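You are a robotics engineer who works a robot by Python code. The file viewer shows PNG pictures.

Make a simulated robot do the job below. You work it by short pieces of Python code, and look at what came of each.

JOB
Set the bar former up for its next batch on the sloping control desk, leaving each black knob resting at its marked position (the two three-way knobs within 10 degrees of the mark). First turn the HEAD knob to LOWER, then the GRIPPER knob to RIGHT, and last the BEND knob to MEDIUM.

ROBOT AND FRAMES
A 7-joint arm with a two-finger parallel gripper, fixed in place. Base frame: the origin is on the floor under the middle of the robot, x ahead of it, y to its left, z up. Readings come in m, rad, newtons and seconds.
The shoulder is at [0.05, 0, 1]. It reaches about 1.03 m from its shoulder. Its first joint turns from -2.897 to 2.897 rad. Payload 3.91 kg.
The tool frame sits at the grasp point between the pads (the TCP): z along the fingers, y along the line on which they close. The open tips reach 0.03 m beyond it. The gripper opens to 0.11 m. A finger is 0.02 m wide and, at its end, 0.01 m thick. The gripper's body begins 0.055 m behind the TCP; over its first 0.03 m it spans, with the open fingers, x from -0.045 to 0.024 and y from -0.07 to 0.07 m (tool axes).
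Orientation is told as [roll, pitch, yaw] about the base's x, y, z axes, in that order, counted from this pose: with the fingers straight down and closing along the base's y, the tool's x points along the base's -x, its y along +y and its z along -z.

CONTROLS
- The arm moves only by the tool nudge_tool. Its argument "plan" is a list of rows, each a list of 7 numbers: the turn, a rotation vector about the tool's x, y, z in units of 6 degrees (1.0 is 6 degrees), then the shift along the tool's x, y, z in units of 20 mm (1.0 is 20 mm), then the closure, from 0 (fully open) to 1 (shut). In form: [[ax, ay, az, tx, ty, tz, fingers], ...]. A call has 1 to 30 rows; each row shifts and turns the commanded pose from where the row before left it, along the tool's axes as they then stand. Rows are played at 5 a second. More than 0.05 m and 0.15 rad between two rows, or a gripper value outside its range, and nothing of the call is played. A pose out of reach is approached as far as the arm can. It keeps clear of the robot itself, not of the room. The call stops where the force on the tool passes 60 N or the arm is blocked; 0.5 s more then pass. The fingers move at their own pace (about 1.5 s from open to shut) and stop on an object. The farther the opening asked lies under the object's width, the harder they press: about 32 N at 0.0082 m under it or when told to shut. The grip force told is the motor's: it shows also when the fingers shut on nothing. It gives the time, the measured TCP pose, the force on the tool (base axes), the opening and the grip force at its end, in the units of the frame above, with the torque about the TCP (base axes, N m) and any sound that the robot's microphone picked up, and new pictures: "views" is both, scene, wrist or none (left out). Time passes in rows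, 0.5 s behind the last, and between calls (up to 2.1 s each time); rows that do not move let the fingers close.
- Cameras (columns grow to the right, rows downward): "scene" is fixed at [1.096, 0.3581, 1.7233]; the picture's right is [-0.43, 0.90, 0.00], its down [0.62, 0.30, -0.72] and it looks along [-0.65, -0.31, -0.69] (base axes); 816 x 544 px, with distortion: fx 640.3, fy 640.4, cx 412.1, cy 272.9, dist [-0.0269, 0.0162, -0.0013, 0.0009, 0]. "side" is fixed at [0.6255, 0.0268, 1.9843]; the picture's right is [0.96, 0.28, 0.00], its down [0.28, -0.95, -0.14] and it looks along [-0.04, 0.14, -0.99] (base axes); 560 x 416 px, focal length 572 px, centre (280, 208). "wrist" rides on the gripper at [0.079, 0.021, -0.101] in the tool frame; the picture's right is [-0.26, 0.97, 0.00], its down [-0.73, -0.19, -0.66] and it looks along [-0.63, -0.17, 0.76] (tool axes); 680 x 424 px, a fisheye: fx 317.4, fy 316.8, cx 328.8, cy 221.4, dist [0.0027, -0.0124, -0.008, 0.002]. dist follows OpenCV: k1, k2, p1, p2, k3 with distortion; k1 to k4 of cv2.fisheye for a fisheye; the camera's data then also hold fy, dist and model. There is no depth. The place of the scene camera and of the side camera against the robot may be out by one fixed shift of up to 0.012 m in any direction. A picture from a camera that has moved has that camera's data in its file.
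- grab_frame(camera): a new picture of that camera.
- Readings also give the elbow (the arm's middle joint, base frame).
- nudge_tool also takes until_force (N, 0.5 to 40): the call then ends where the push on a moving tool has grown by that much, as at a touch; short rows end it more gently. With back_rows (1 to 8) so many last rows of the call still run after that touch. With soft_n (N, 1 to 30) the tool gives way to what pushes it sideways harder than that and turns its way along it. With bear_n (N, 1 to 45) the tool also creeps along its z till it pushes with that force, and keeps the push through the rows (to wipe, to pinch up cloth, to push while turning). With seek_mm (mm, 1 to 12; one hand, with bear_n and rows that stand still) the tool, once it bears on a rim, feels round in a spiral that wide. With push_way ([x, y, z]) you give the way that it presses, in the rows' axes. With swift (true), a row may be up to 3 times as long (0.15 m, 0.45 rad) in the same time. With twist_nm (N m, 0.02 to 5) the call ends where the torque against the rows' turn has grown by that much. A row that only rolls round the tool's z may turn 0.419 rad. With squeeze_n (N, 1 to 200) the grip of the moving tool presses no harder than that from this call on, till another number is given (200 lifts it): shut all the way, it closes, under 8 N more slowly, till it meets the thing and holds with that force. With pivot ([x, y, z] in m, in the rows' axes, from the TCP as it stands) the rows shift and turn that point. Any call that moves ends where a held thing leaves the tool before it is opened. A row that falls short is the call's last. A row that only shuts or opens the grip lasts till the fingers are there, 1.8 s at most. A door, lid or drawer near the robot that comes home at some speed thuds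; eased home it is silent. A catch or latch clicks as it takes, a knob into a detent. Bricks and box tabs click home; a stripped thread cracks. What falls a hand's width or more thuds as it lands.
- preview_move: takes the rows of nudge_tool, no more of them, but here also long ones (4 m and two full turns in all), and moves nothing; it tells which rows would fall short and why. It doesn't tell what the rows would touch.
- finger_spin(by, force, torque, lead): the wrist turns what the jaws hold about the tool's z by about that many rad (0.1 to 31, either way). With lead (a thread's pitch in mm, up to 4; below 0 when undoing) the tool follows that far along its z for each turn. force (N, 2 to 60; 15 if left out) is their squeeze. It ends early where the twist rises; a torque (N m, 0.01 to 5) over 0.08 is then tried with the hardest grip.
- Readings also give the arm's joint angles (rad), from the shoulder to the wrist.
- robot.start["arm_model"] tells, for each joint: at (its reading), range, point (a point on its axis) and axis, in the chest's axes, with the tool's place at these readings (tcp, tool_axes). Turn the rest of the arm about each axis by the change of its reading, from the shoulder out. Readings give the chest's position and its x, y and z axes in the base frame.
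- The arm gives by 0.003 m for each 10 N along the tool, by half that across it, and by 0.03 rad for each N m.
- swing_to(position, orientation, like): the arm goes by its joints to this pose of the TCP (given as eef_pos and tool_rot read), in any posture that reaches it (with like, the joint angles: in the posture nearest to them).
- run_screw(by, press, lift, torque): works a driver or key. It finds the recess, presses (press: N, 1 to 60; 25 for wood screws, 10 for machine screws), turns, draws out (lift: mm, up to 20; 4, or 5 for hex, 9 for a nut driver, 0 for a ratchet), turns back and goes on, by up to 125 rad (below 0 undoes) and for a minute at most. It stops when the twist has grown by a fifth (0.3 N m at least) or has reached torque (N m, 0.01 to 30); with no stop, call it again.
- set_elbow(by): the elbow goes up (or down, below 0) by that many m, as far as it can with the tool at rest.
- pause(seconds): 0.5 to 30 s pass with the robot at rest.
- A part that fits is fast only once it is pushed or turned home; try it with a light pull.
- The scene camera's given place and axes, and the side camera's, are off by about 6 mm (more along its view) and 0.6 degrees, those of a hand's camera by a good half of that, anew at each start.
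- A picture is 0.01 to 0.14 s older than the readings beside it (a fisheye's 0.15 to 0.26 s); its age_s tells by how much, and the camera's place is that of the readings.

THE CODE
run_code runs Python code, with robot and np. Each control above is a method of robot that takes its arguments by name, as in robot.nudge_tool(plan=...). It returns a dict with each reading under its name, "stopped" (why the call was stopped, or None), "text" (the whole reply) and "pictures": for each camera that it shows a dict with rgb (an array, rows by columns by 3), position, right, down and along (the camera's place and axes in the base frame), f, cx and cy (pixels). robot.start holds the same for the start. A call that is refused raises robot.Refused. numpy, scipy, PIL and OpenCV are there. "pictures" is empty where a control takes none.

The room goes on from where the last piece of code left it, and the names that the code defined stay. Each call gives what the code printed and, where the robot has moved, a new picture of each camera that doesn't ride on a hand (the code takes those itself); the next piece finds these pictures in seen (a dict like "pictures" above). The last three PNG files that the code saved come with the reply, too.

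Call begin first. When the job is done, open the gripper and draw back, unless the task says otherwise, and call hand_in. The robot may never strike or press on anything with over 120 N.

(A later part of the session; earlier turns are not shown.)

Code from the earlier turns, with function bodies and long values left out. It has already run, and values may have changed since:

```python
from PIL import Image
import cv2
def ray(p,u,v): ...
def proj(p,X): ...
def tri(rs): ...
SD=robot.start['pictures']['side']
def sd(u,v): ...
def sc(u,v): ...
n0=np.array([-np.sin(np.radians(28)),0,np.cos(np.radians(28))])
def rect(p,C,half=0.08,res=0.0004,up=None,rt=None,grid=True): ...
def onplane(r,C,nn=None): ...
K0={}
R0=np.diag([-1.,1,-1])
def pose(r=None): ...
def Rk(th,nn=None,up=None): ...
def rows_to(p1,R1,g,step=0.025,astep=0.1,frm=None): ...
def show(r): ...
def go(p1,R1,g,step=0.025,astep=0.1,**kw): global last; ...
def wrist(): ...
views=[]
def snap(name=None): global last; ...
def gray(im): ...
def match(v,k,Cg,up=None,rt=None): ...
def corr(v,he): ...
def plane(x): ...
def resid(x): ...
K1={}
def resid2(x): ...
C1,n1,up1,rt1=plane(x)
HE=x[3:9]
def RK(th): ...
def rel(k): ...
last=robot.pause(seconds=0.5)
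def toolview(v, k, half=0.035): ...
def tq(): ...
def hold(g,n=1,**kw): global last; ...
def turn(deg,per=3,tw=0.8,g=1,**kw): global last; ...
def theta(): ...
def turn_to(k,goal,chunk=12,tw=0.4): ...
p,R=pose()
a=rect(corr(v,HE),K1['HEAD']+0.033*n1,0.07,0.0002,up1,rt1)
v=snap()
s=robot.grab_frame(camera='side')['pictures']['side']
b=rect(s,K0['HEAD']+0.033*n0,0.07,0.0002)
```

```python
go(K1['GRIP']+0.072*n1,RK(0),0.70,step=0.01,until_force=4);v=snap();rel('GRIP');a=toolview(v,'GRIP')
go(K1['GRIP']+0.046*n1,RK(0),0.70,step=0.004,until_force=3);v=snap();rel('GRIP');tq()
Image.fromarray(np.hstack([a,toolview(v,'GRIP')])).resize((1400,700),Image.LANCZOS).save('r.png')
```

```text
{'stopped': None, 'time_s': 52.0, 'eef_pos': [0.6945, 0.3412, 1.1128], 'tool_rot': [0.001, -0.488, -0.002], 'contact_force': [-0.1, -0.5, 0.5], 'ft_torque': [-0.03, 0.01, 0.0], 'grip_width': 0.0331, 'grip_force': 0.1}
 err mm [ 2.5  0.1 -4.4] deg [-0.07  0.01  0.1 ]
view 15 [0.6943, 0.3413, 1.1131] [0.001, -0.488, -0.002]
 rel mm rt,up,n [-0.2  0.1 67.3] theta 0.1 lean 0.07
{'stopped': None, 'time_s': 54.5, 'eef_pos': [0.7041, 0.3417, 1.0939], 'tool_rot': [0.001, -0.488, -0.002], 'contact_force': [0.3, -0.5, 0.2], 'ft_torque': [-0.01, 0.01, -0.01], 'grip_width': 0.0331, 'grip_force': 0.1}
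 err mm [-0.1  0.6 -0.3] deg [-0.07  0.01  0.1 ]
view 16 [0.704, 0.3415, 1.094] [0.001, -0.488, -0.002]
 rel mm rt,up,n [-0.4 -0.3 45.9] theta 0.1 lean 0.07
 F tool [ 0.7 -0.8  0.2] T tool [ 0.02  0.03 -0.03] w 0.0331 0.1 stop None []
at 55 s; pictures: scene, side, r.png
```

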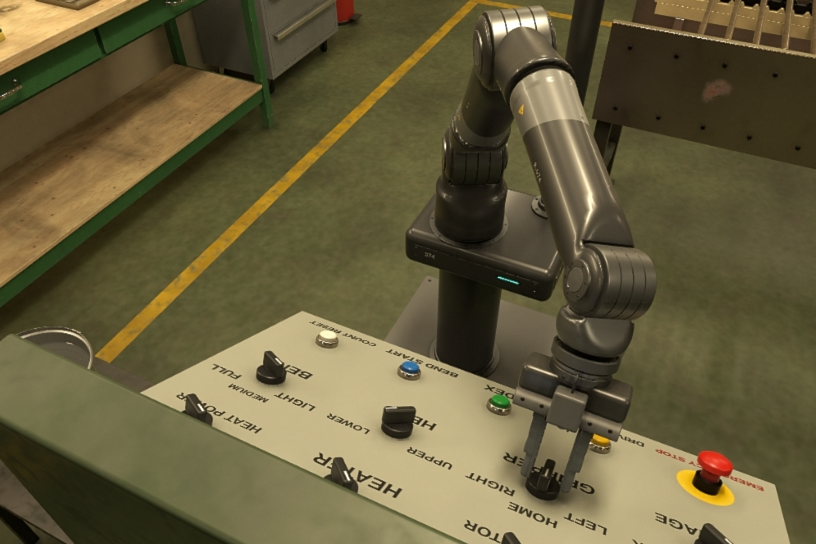

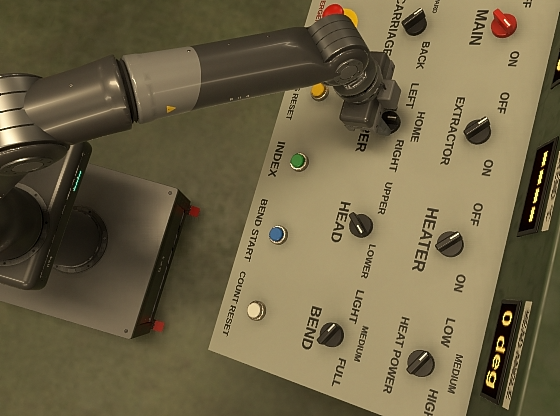

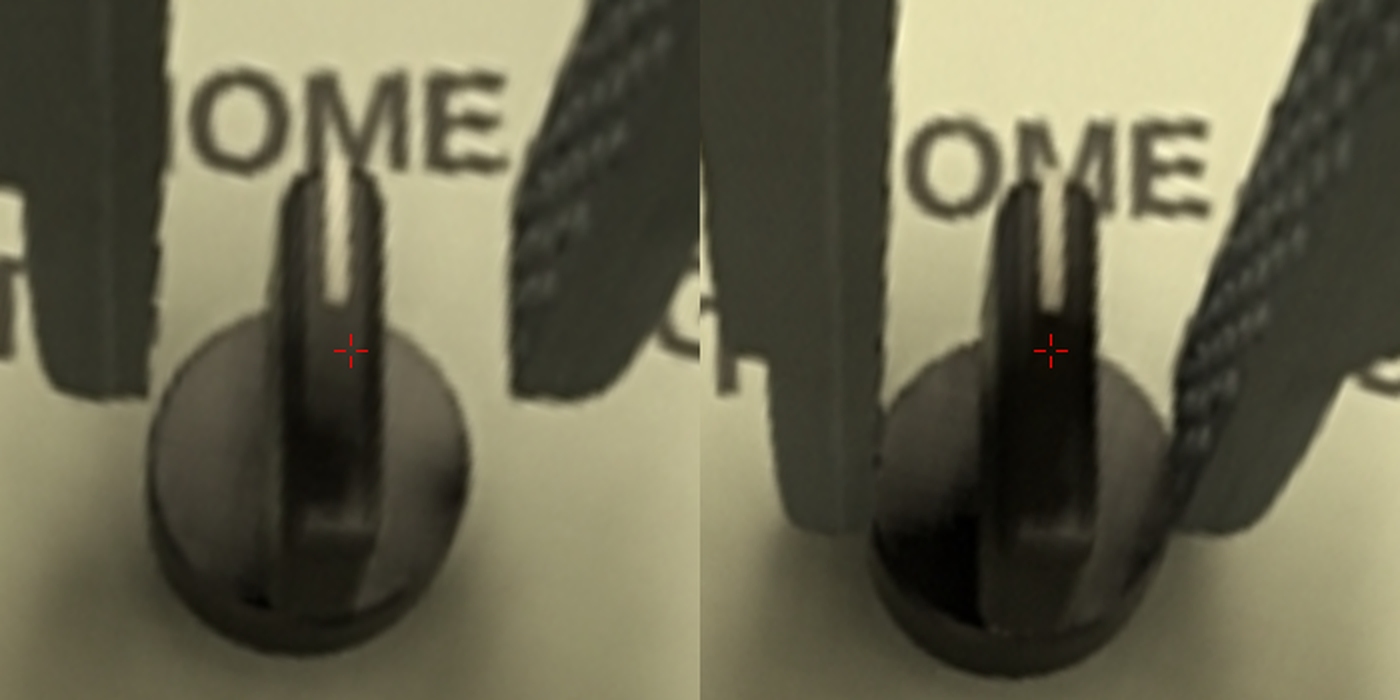

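```python
hold(1,4,squeeze_n=25);tq();rel('GRIP')
turn_to('GRIP',36)
if not last['stopped']: turn_to('GRIP',60,chunk=6,tw=0.3)
v=snap();tq();Image.fromarray(v['rgb']).resize((1360,848),Image.LANCZOS).save('w.png')
```

```text
F tool [-1.2 -2.3 -0.7] T tool [-0.04 -0.03  0.02] w 0.011 23.2 stop None []
 rel mm rt,up,n [ 1.8  1.2 46.1] theta 0.1 lean 0.04
 F tool [-2.9 -4.8 -0.4] T tool [ 0.06  0.05 -0.01] w 0.011 22.7 stop None []
 rel mm rt,up,n [ 2.2  1.2 46.1] theta 11.8 lean 0.19
 F tool [-3.2 -3.8  1.2] T tool [-0.15 -0.11  0.01] w 0.011 22.5 stop None []
 rel mm rt,up,n [ 1.3 -0.4 46.1] theta 23.9 lean 0.08
 F tool [-2.7 -5.4 -0.5] T tool [-0.1  -0.05 -0.02] w 0.011 23.1 stop None []
 rel mm rt,up,n [ 1.7 -0.5 46.1] theta 35.8 lean 0.2
 F tool [-1.4 -4.8 -0.7] T tool [-0.07  0.03 -0.05] w 0.011 23.0 stop None []
 rel mm rt,up,n [ 2.5 -0.7 47.3] theta 41.9 lean 0.13
 F tool [-1.8 -1.6  0.9] T tool [ 0.04  0.03 -0.  ] w 0.011 23.2 stop None []
 rel mm rt,up,n [ 2.6 -0.8 47.3] theta 47.9 lean 0.06
 F tool [-1.6 -3.6 -1.6] T tool [-0.06 -0.   -0.  ] w 0.011 22.7 stop None []
 rel mm rt,up,n [ 2.8 -0.9 47.3] theta 53.8 lean 0.17
 F tool [-4.  -4.5 -0.8] T tool [-0.18  0.01 -0.06] w 0.011 23.1 stop None ['heard: click']
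 rel mm rt,up,n [ 2.9 -1.1 47.3] theta 60.0 lean 0.14
view 17 [0.7026, 0.3382, 1.0948] [0.428, -0.237, -1.099]
 F tool [-4.6 -5.9 -1.8] T tool [0.01 0.03 0.  ] w 0.011 22.8 stop None []
at 64 s; pictures: scene, side, w.png
```

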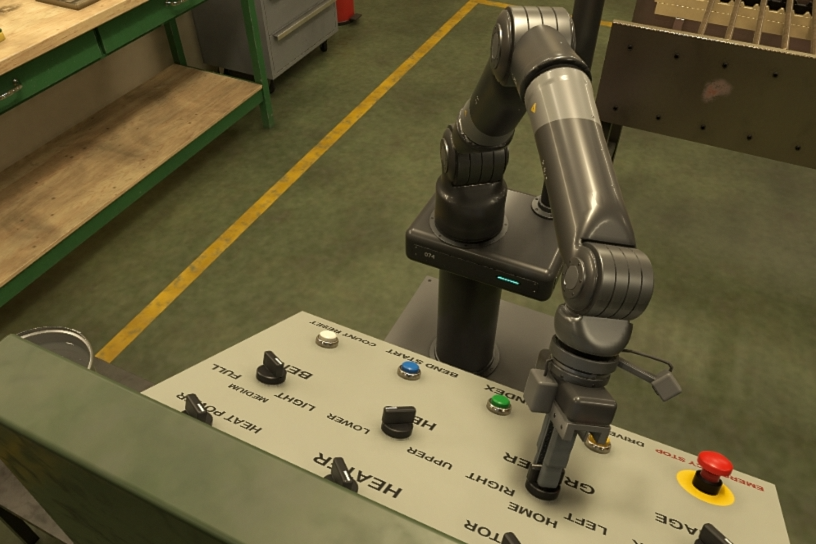

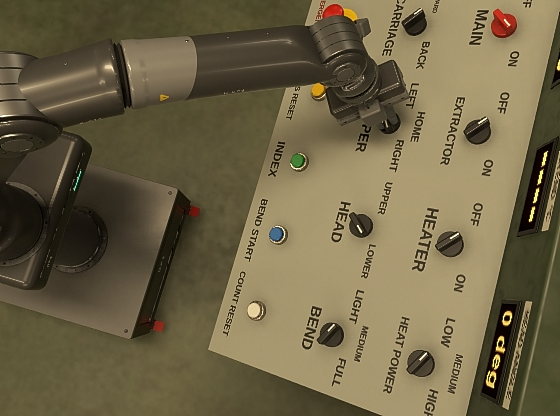

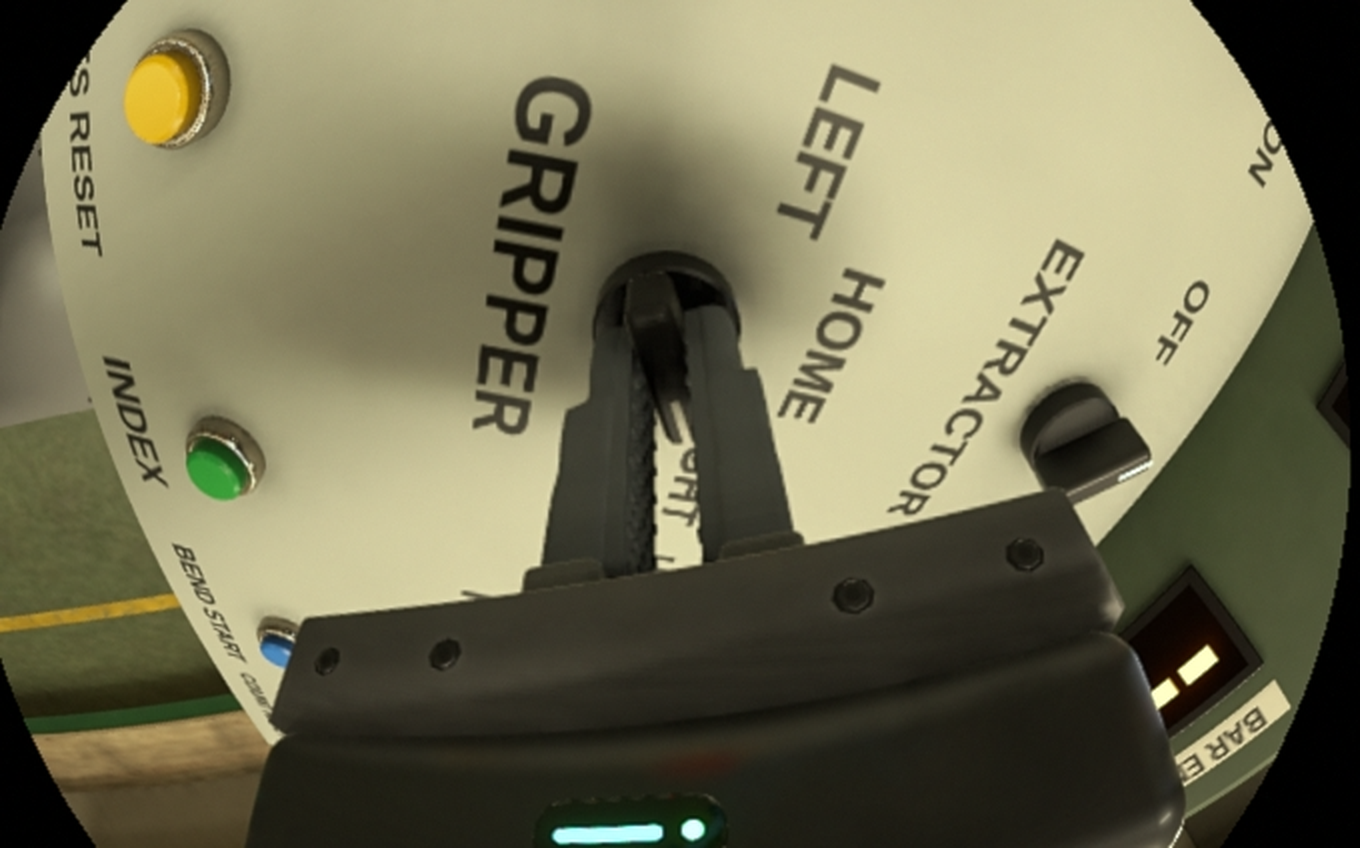

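```python
hold(0.70,4);tq()
p,R=pose();go(p+0.07*n1,R,0.70,step=0.012);tq()
v=snap()
a=rect(corr(v,HE),K1['GRIP']+0.033*n1,0.07,0.0002,up1,rt1)
go(K1['HEAD']+0.125*n1,RK(0),0.70)
go(K1['BEND']+0.11*n1,RK(-60),0.70);v=snap()
s=robot.grab_frame(camera='side')['pictures']['side']
b=rect(s,K0['GRIP']+0.033*n0,0.07,0.0002)
Image.fromarray(np.hstack([a,b])).save('r.png')
```

```text
F tool [-0.2 -0.   0.3] T tool [-0.05 -0.01 -0.01] w 0.0328 0.1 stop None []
{'stopped': None, 'time_s': 67.5, 'eef_pos': [0.671, 0.3406, 1.1572], 'tool_rot': [0.43, -0.238, -1.097], 'contact_force': [0.7, 0.3, -0.2], 'ft_torque': [-0.03, 0.0, 0.02], 'grip_width': 0.0328, 'grip_force': 0.0}
 err mm [1.1 2.2 0.9] deg [0. 0. 0.]
 F tool [-0.   0.6  0.5] T tool [ 0.01 -0.01 -0.03] w 0.0328 0.0 stop None []
view 18 [0.6712, 0.3407, 1.1571] [0.43, -0.238, -1.097]
{'stopped': None, 'time_s': 70.8, 'eef_pos': [0.6669, 0.1617, 1.1638], 'tool_rot': [0.002, -0.482, -0.001], 'contact_force': [-0.3, -0.2, -1.0], 'ft_torque': [0.03, 0.02, 0.02], 'grip_width': 0.0328, 'grip_force': 0.1}
 err mm [-0.5 -0.7 -0.6] deg [-0.16  0.35  0.05]
{'stopped': None, 'time_s': 73.5, 'eef_pos': [0.6757, -0.0173, 1.1526], 'tool_rot': [-0.438, -0.234, 1.1], 'contact_force': [0.0, -0.8, -0.9], 'ft_torque': [-0.03, 0.02, 0.0], 'grip_width': 0.0328, 'grip_force': 0.1}
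 err mm [2.1 0.5 1.7] deg [ 0.36  0.06 -0.1 ]
view 19 [0.6757, -0.0173, 1.1527] [-0.439, -0.234, 1.102]
at 74 s; pictures: scene, side, r.png
```

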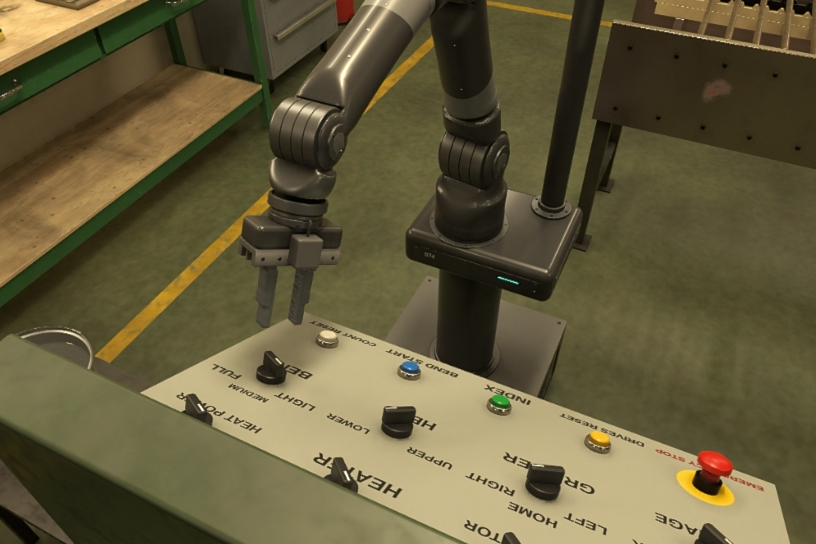

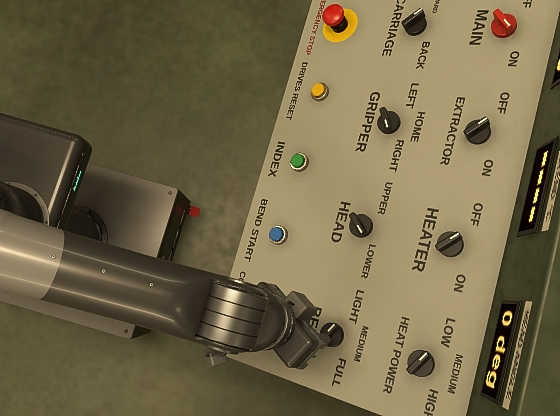

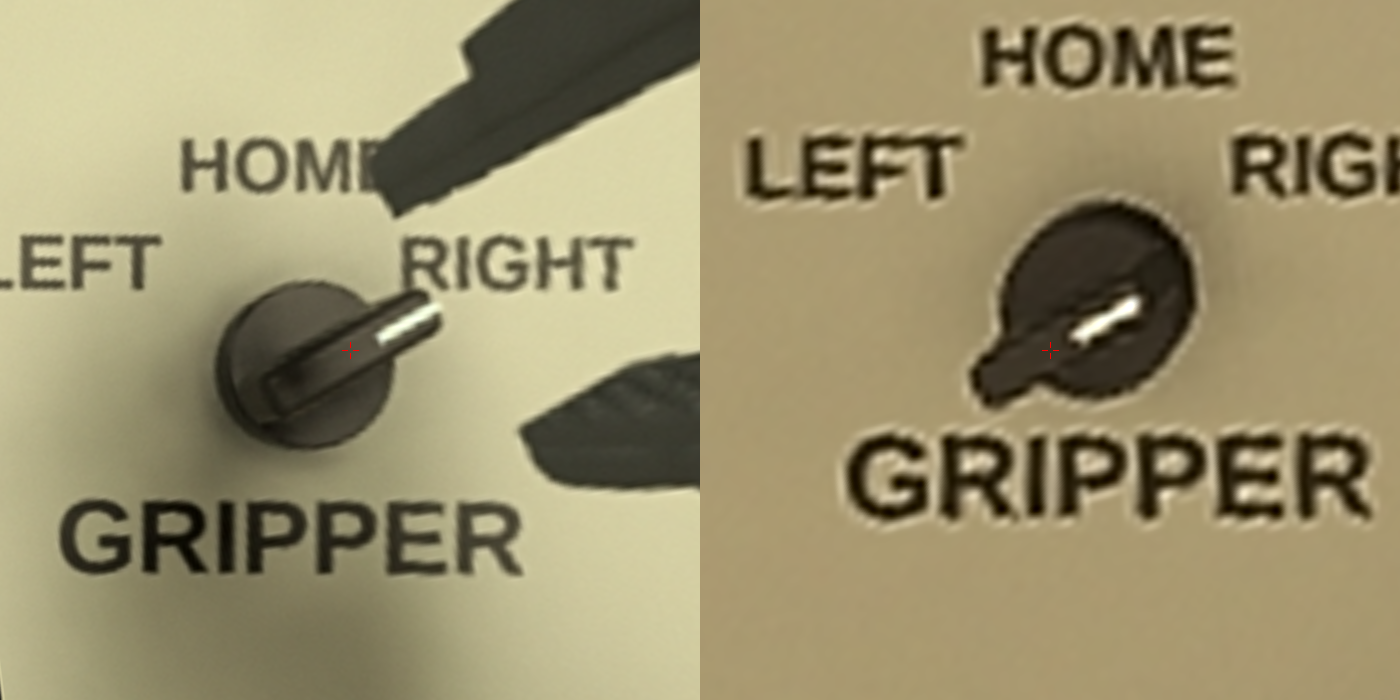

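```python
go(K1['BEND']+0.072*n1,RK(-60),0.70,step=0.01,until_force=4);v=snap();rel('BEND');a=toolview(v,'BEND')
go(K1['BEND']+0.046*n1,RK(-60),0.70,step=0.004,until_force=3);v=snap();rel('BEND');tq()
Image.fromarray(np.hstack([a,toolview(v,'BEND')])).resize((1400,700),Image.LANCZOS).save('r.png')
```

```text
{'stopped': None, 'time_s': 76.2, 'eef_pos': [0.6913, -0.0184, 1.1166], 'tool_rot': [-0.431, -0.241, 1.096], 'contact_force': [0.4, 0.1, -0.8], 'ft_torque': [0.0, -0.02, 0.01], 'grip_width': 0.0328, 'grip_force': 0.1}
 err mm [-0.1 -0.6 -0.7] deg [ 0.01 -0.21  0.27]
view 20 [0.6912, -0.0184, 1.1168] [-0.432, -0.241, 1.098]
 rel mm rt,up,n [ 0.6 -0.4 71.6] theta -59.8 lean 0.26
{'stopped': None, 'time_s': 78.5, 'eef_pos': [0.7013, -0.0171, 1.0926], 'tool_rot': [-0.424, -0.234, 1.096], 'contact_force': [-0.2, -1.3, -0.4], 'ft_torque': [-0.03, -0.02, 0.0], 'grip_width': 0.0328, 'grip_force': 0.0}
 err mm [-2.3  0.8 -1.8] deg [-0.39  0.16  0.1 ]
view 21 [0.7012, -0.017, 1.0927] [-0.424, -0.234, 1.096]
 rel mm rt,up,n [-0.9 -2.9 45.7] theta -59.9 lean 0.42
 F tool [-0.1  0.5 -0.4] T tool [ 0.02  0.03 -0.01] w 0.0328 0.0 stop None []
at 79 s; pictures: scene, side, r.png
```

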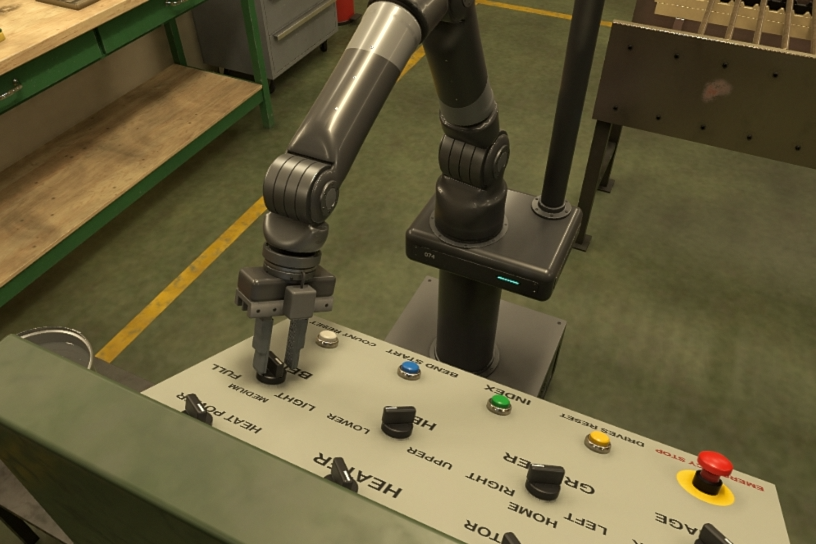

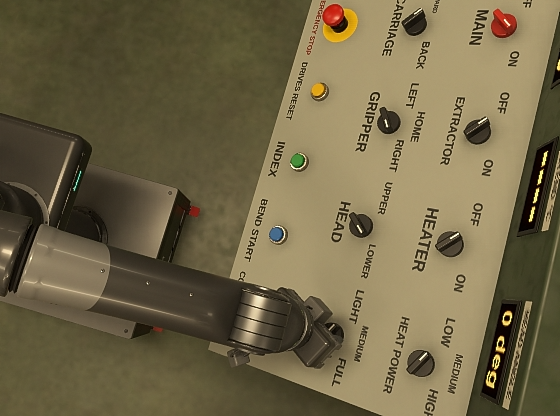

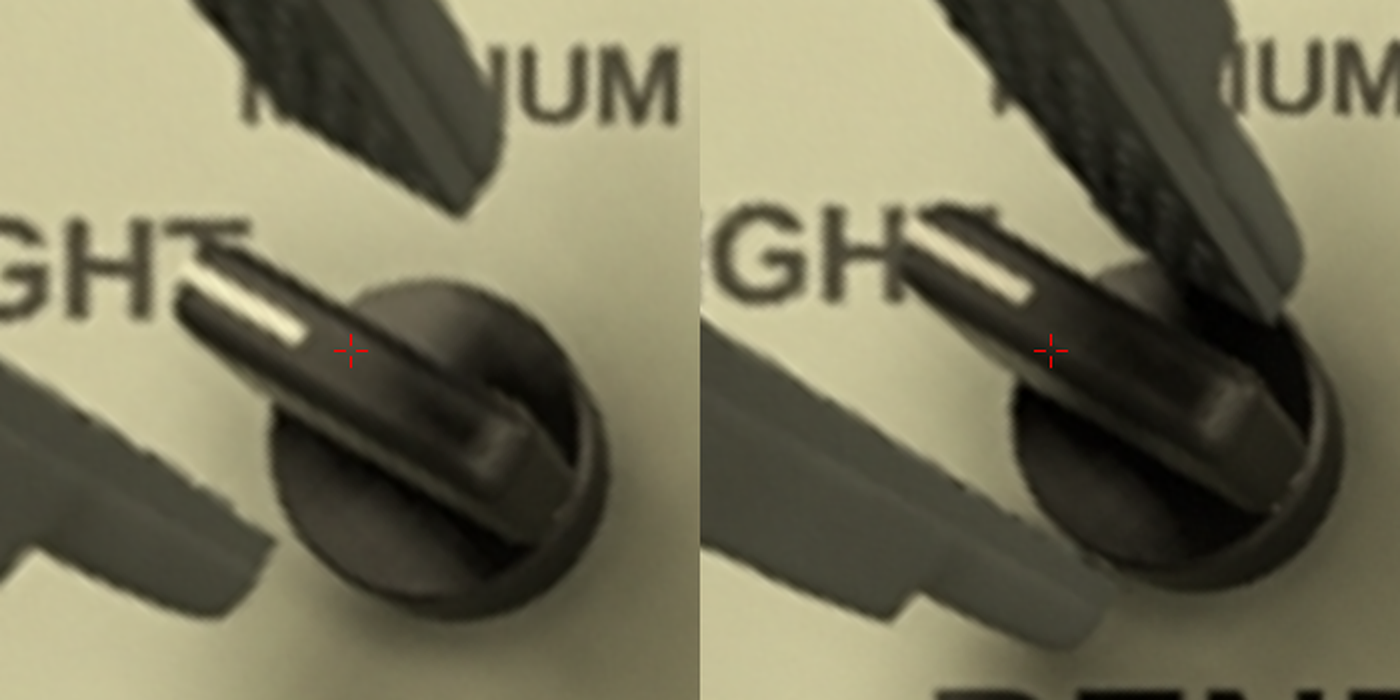

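```python
p,R=pose();go(p+0.0023*up1+0.0012*rt1,R,0.70,step=0.004,until_force=3);v=snap();rel('BEND');tq()
Image.fromarray(toolview(v,'BEND')).resize((700,700),Image.LANCZOS).save('r.png')
```

```text
{'stopped': None, 'time_s': 79.6, 'eef_pos': [0.7033, -0.0176, 1.0945], 'tool_rot': [-0.426, -0.234, 1.096], 'contact_force': [0.7, 0.4, 0.2], 'ft_torque': [0.02, 0.0, -0.02], 'grip_width': 0.0328, 'grip_force': 0.1}
 err mm [0.1 0.6 0.7] deg [ 0.11 -0.    0.  ]
view 22 [0.7032, -0.0176, 1.0943] [-0.424, -0.234, 1.096]
 rel mm rt,up,n [-0.3 -0.4 46.1] theta -59.9 lean 0.42
 F tool [-0.1  0.1  0.2] T tool [0.01 0.01 0.  ] w 0.0328 0.0 stop None []
at 80 s; pictures: scene, side, r.png
```

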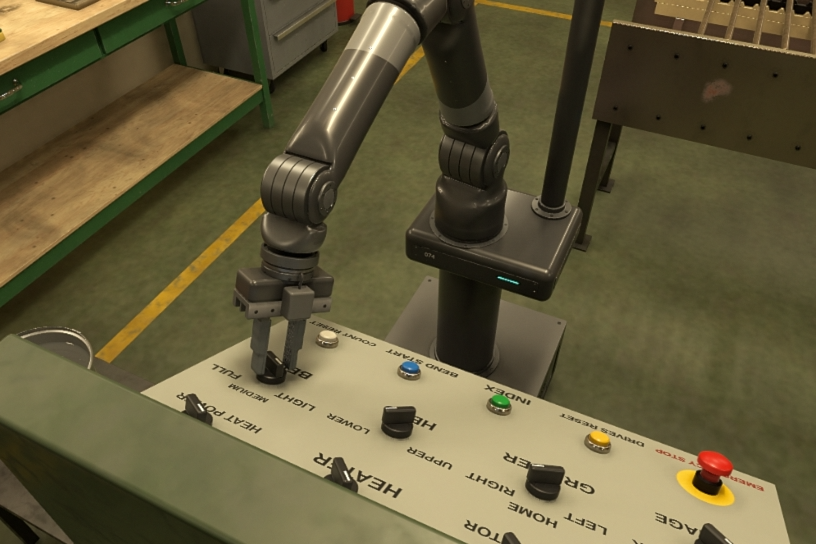

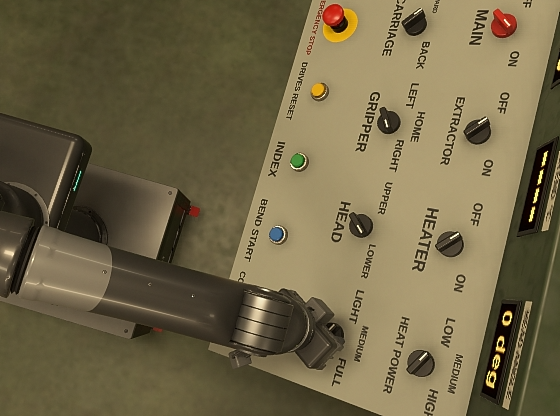

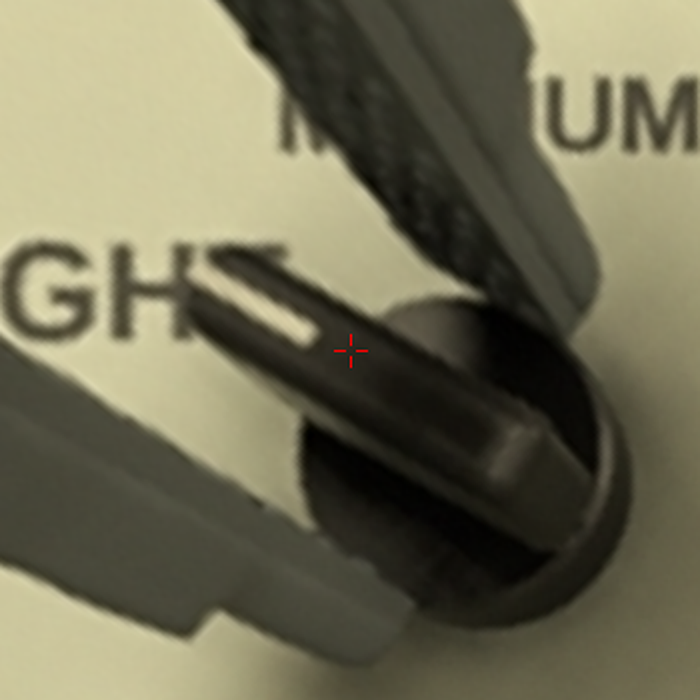

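```python
hold(1,4,squeeze_n=25);tq();rel('BEND')
turn_to('BEND',-12)
if not last['stopped']: turn_to('BEND',0,chunk=6,tw=0.3)
v=snap();tq();Image.fromarray(v['rgb']).resize((1360,848),Image.LANCZOS).save('w.png')
```

```text
F tool [-0.8 -0.3 -0.8] T tool [-0.01 -0.02 -0.02] w 0.0109 22.2 stop None []
 rel mm rt,up,n [-0.3  0.  46.5] theta -60.1 lean 0.28
 F tool [ 0.5 -0.5 -1. ] T tool [0.08 0.06 0.  ] w 0.0109 22.5 stop None []
 rel mm rt,up,n [-0.1  0.5 46.5] theta -48.1 lean 0.29
 F tool [-4.2 -5.   2. ] T tool [0.09 0.21 0.01] w 0.0109 22.4 stop None []
 rel mm rt,up,n [ 1.   0.6 45.3] theta -35.9 lean 0.35
 F tool [-3.1 -5.5  2.6] T tool [ 0.01  0.05 -0.01] w 0.0109 22.4 stop None []
 rel mm rt,up,n [ 1.4  0.9 45.2] theta -24.0 lean 0.32
 F tool [-2.3 -5.5  0.7] T tool [-0.06 -0.02  0.01] w 0.0109 21.8 stop None []
 rel mm rt,up,n [ 1.5  1.6 44.7] theta -12.0 lean 0.31
 F tool [-1.9 -4.8  1.6] T tool [0.07 0.02 0.02] w 0.0109 22.5 stop None []
 rel mm rt,up,n [ 1.7  1.6 44.7] theta -5.9 lean 0.37
 F tool [-2.1 -4.7  1.7] T tool [-0.07 -0.12 -0.01] w 0.0109 22.2 stop None ['heard: click']
 rel mm rt,up,n [ 1.9  1.6 44.7] theta -0.3 lean 0.36
view 23 [0.7056, -0.0198, 1.094] [-0.001, -0.484, -0.003]
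 F tool [-1.6 -5.2  1.1] T tool [-0.13 -0.34 -0.02] w 0.0109 22.1 stop None []
at 89 s; pictures: scene, side, w.png
```

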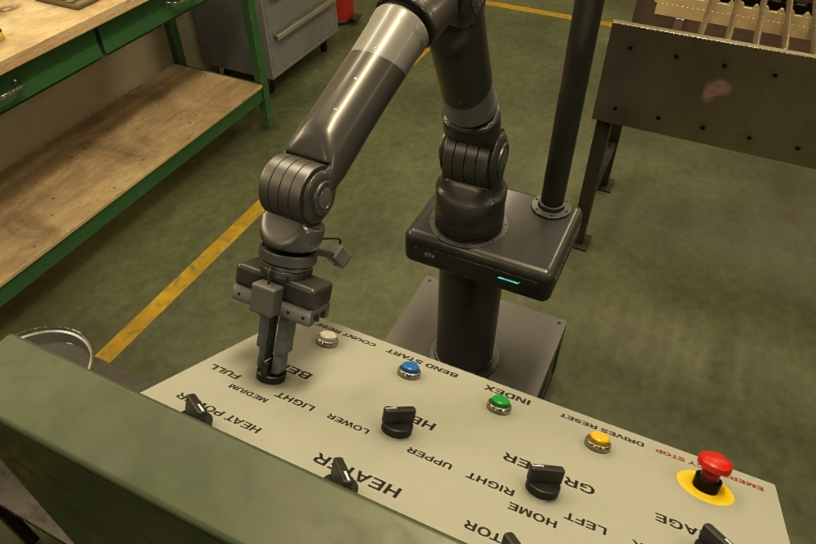

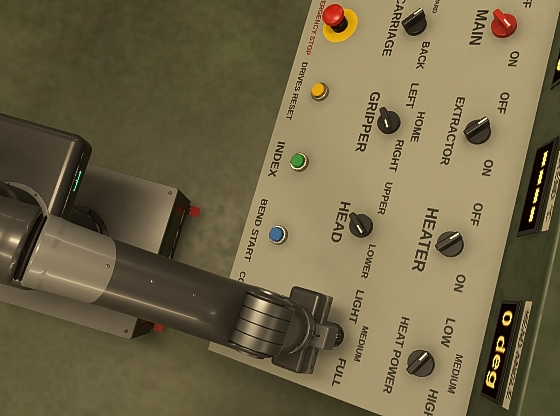

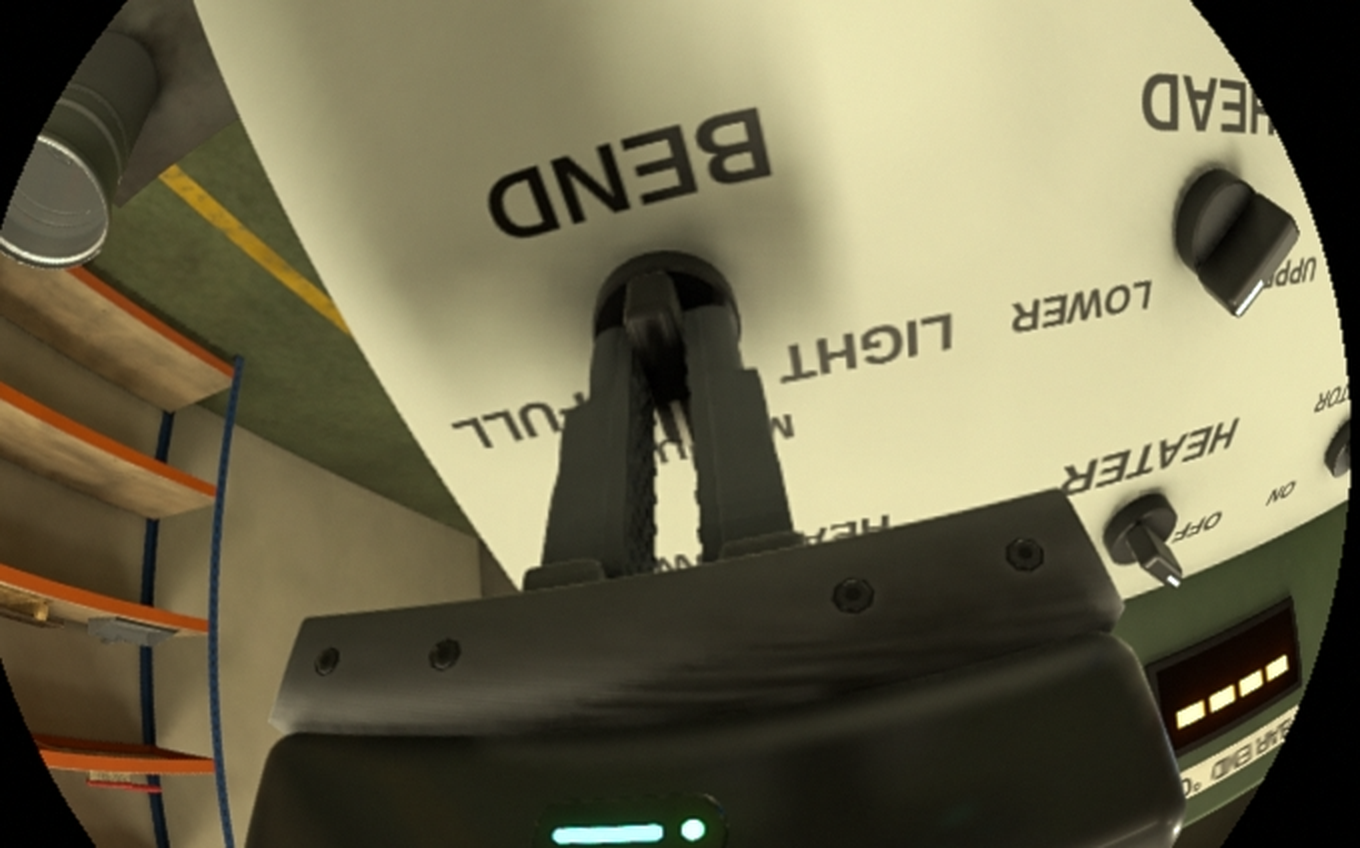

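```python
hold(0.70,4);tq()
p,R=pose();go(p+0.07*n1,R,0.70,step=0.012);tq()
vb=snap()
go(K1['BEND']+0.18*n1,RK(0),0.0)
go(np.array([0.452,-0.038,1.354]),R0,0.0,squeeze_n=200)
last=robot.pause(seconds=5);show(last)
s=robot.grab_frame(camera='side')['pictures']['side']
def ang(im):
    g=cv2.cvtColor(im,cv2.COLOR_RGB2GRAY).astype(float);N=g.shape[0];yy,xx=np.mgrid[:N,:N];r=np.hypot(xx-N/2,yy-N/2)*0.0002
    m=(g>g[r<0.017].max()*0.85)&(r<0.018)
    nl,lb=cv2.connectedComponents(m.astype(np.uint8));j=lb[np.unravel_index(np.argmax(g*(r<0.017)),g.shape)]
    Q=np.c_[xx[lb==j]-N/2,N/2-yy[lb==j]];d=np.linalg.svd(Q-Q.mean(0))[2][0];d*=np.sign(d@Q.mean(0))
    return round(np.degrees(np.arctan2(d[0],d[1])),1)
ims=[rect(s,K0[k]+0.033*n0,0.09,0.0002,grid=False) for k in('GRIP','HEAD','BEND')]
print('side',[ang(i) for i in ims])
print('wrist',[ang(rect(corr(v,HE),K1[k]+0.033*n1,0.05,0.0002,up1,rt1,False)) for v,k in((views[18],'GRIP'),(views[13],'HEAD'),(vb,'BEND'))])
Image.fromarray(np.hstack(ims)).resize((1500,500),Image.LANCZOS).save('r.png')
Image.fromarray(np.vstack([np.rot90(SD['rgb'][:,200:]),np.rot90(s['rgb'][:,200:])])).resize((832,1440),Image.LANCZOS).save('s.png')
```

```text
F tool [0.2 0.1 0.6] T tool [-0.    0.01  0.01] w 0.0327 0.0 stop None []
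{'stopped': None, 'time_s': 91.9, 'eef_pos': [0.6713, -0.0178, 1.1552], 'tool_rot': [0.001, -0.484, -0.003], 'contact_force': [-0.7, 0.3, 0.3], 'ft_torque': [0.0, 0.01, 0.0], 'grip_width': 0.0327, 'grip_force': 0.0}
 err mm [-1.6  1.9 -0.3] deg [0. 0. 0.]
 F tool [ 0.5  0.3 -0.6] T tool [ 0.    0.01 -0.  ] w 0.0327 0.0 stop None []
view 24 [0.6715, -0.0179, 1.1551] [0.001, -0.484, -0.003]
{'stopped': None, 'time_s': 94.4, 'eef_pos': [0.6416, -0.0176, 1.214], 'tool_rot': [-0.005, -0.489, 0.001], 'contact_force': [0.7, 0.3, 0.0], 'ft_torque': [0.0, 0.01, 0.02], 'grip_width': 0.1102, 'grip_force': 0.0}
 err mm [0.9 0.1 1.3] deg [ 0.19 -0.05 -0.05]
{'stopped': None, 'time_s': 96.9, 'eef_pos': [0.4519, -0.0386, 1.3561], 'tool_rot': [0.001, 0.001, 0.0], 'contact_force': [0.2, -0.4, -0.4], 'ft_torque': [0.01, 0.03, -0.02], 'grip_width': 0.1102, 'grip_force': 0.0}
 err mm [-0.1 -0.6  2.1] deg [-0.06  0.06  0.  ]
{'stopped': None, 'time_s': 101.9, 'eef_pos': [0.4522, -0.0389, 1.3559], 'tool_rot': [0.003, 0.003, 0.0], 'contact_force': [-0.7, 0.4, 0.4], 'ft_torque': [-0.04, 0.03, 0.02], 'grip_width': 0.1102, 'grip_force': 0.1}
side [np.float64(60.8), np.float64(44.1), np.float64(0.9)]
wrist [np.float64(60.4), np.float64(44.9), np.float64(0.0)]
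at 102 s; pictures: scene, side, r.png, s.png
```

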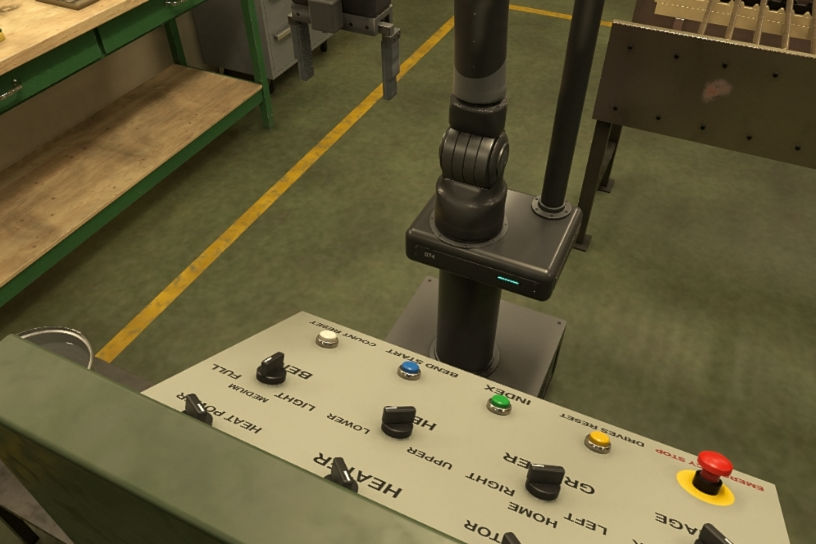

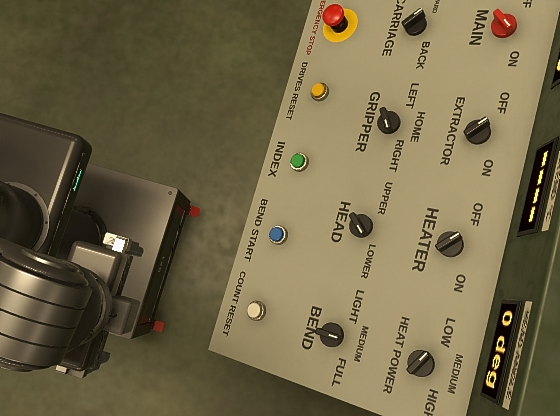

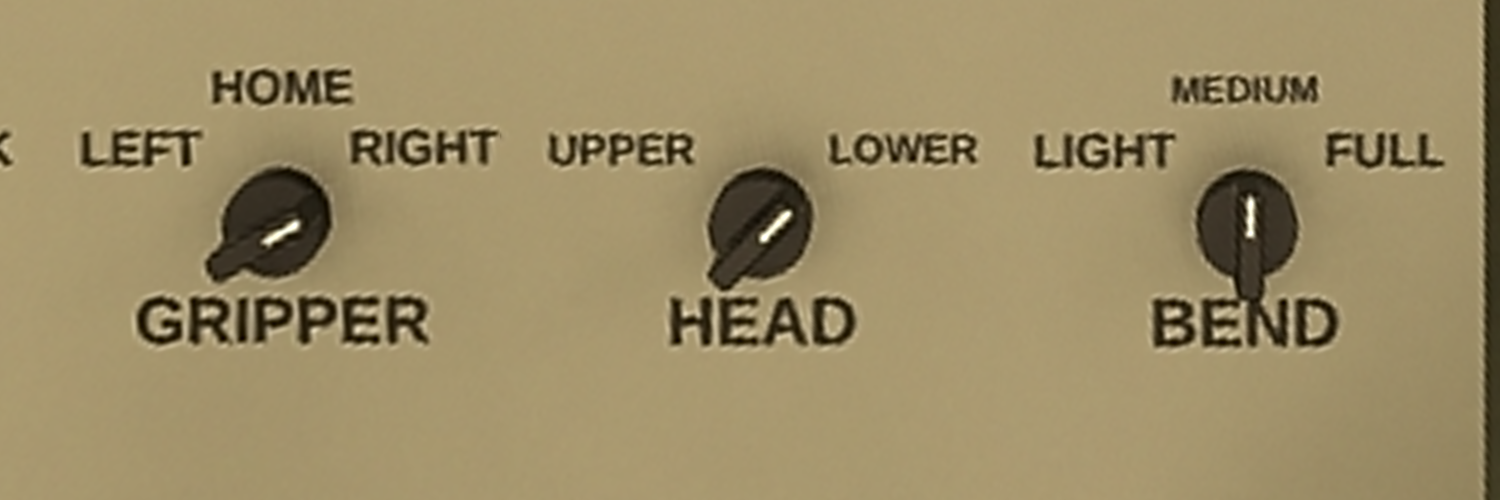

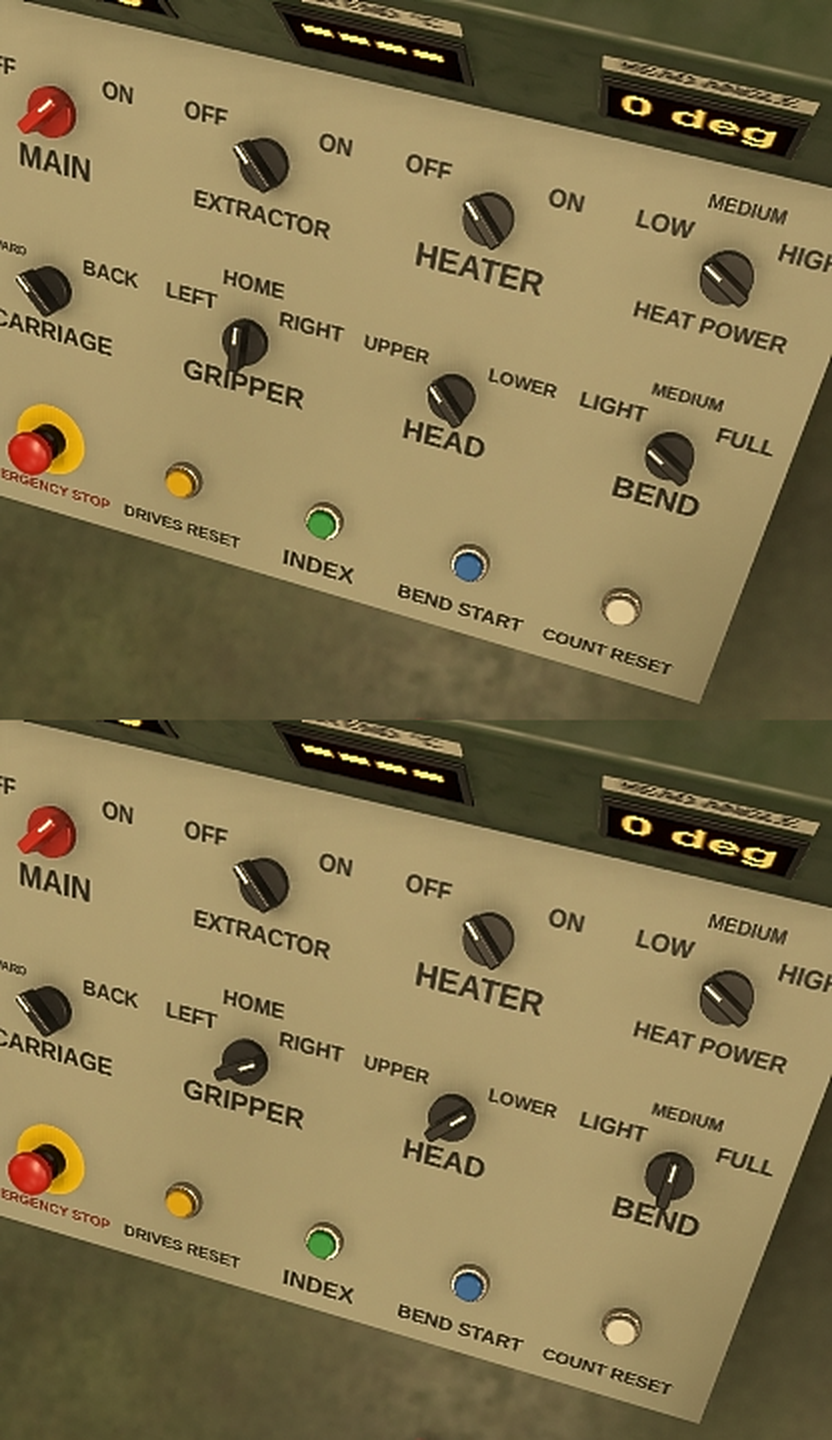

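Request:
hand_in()

```text
Handed in.
```

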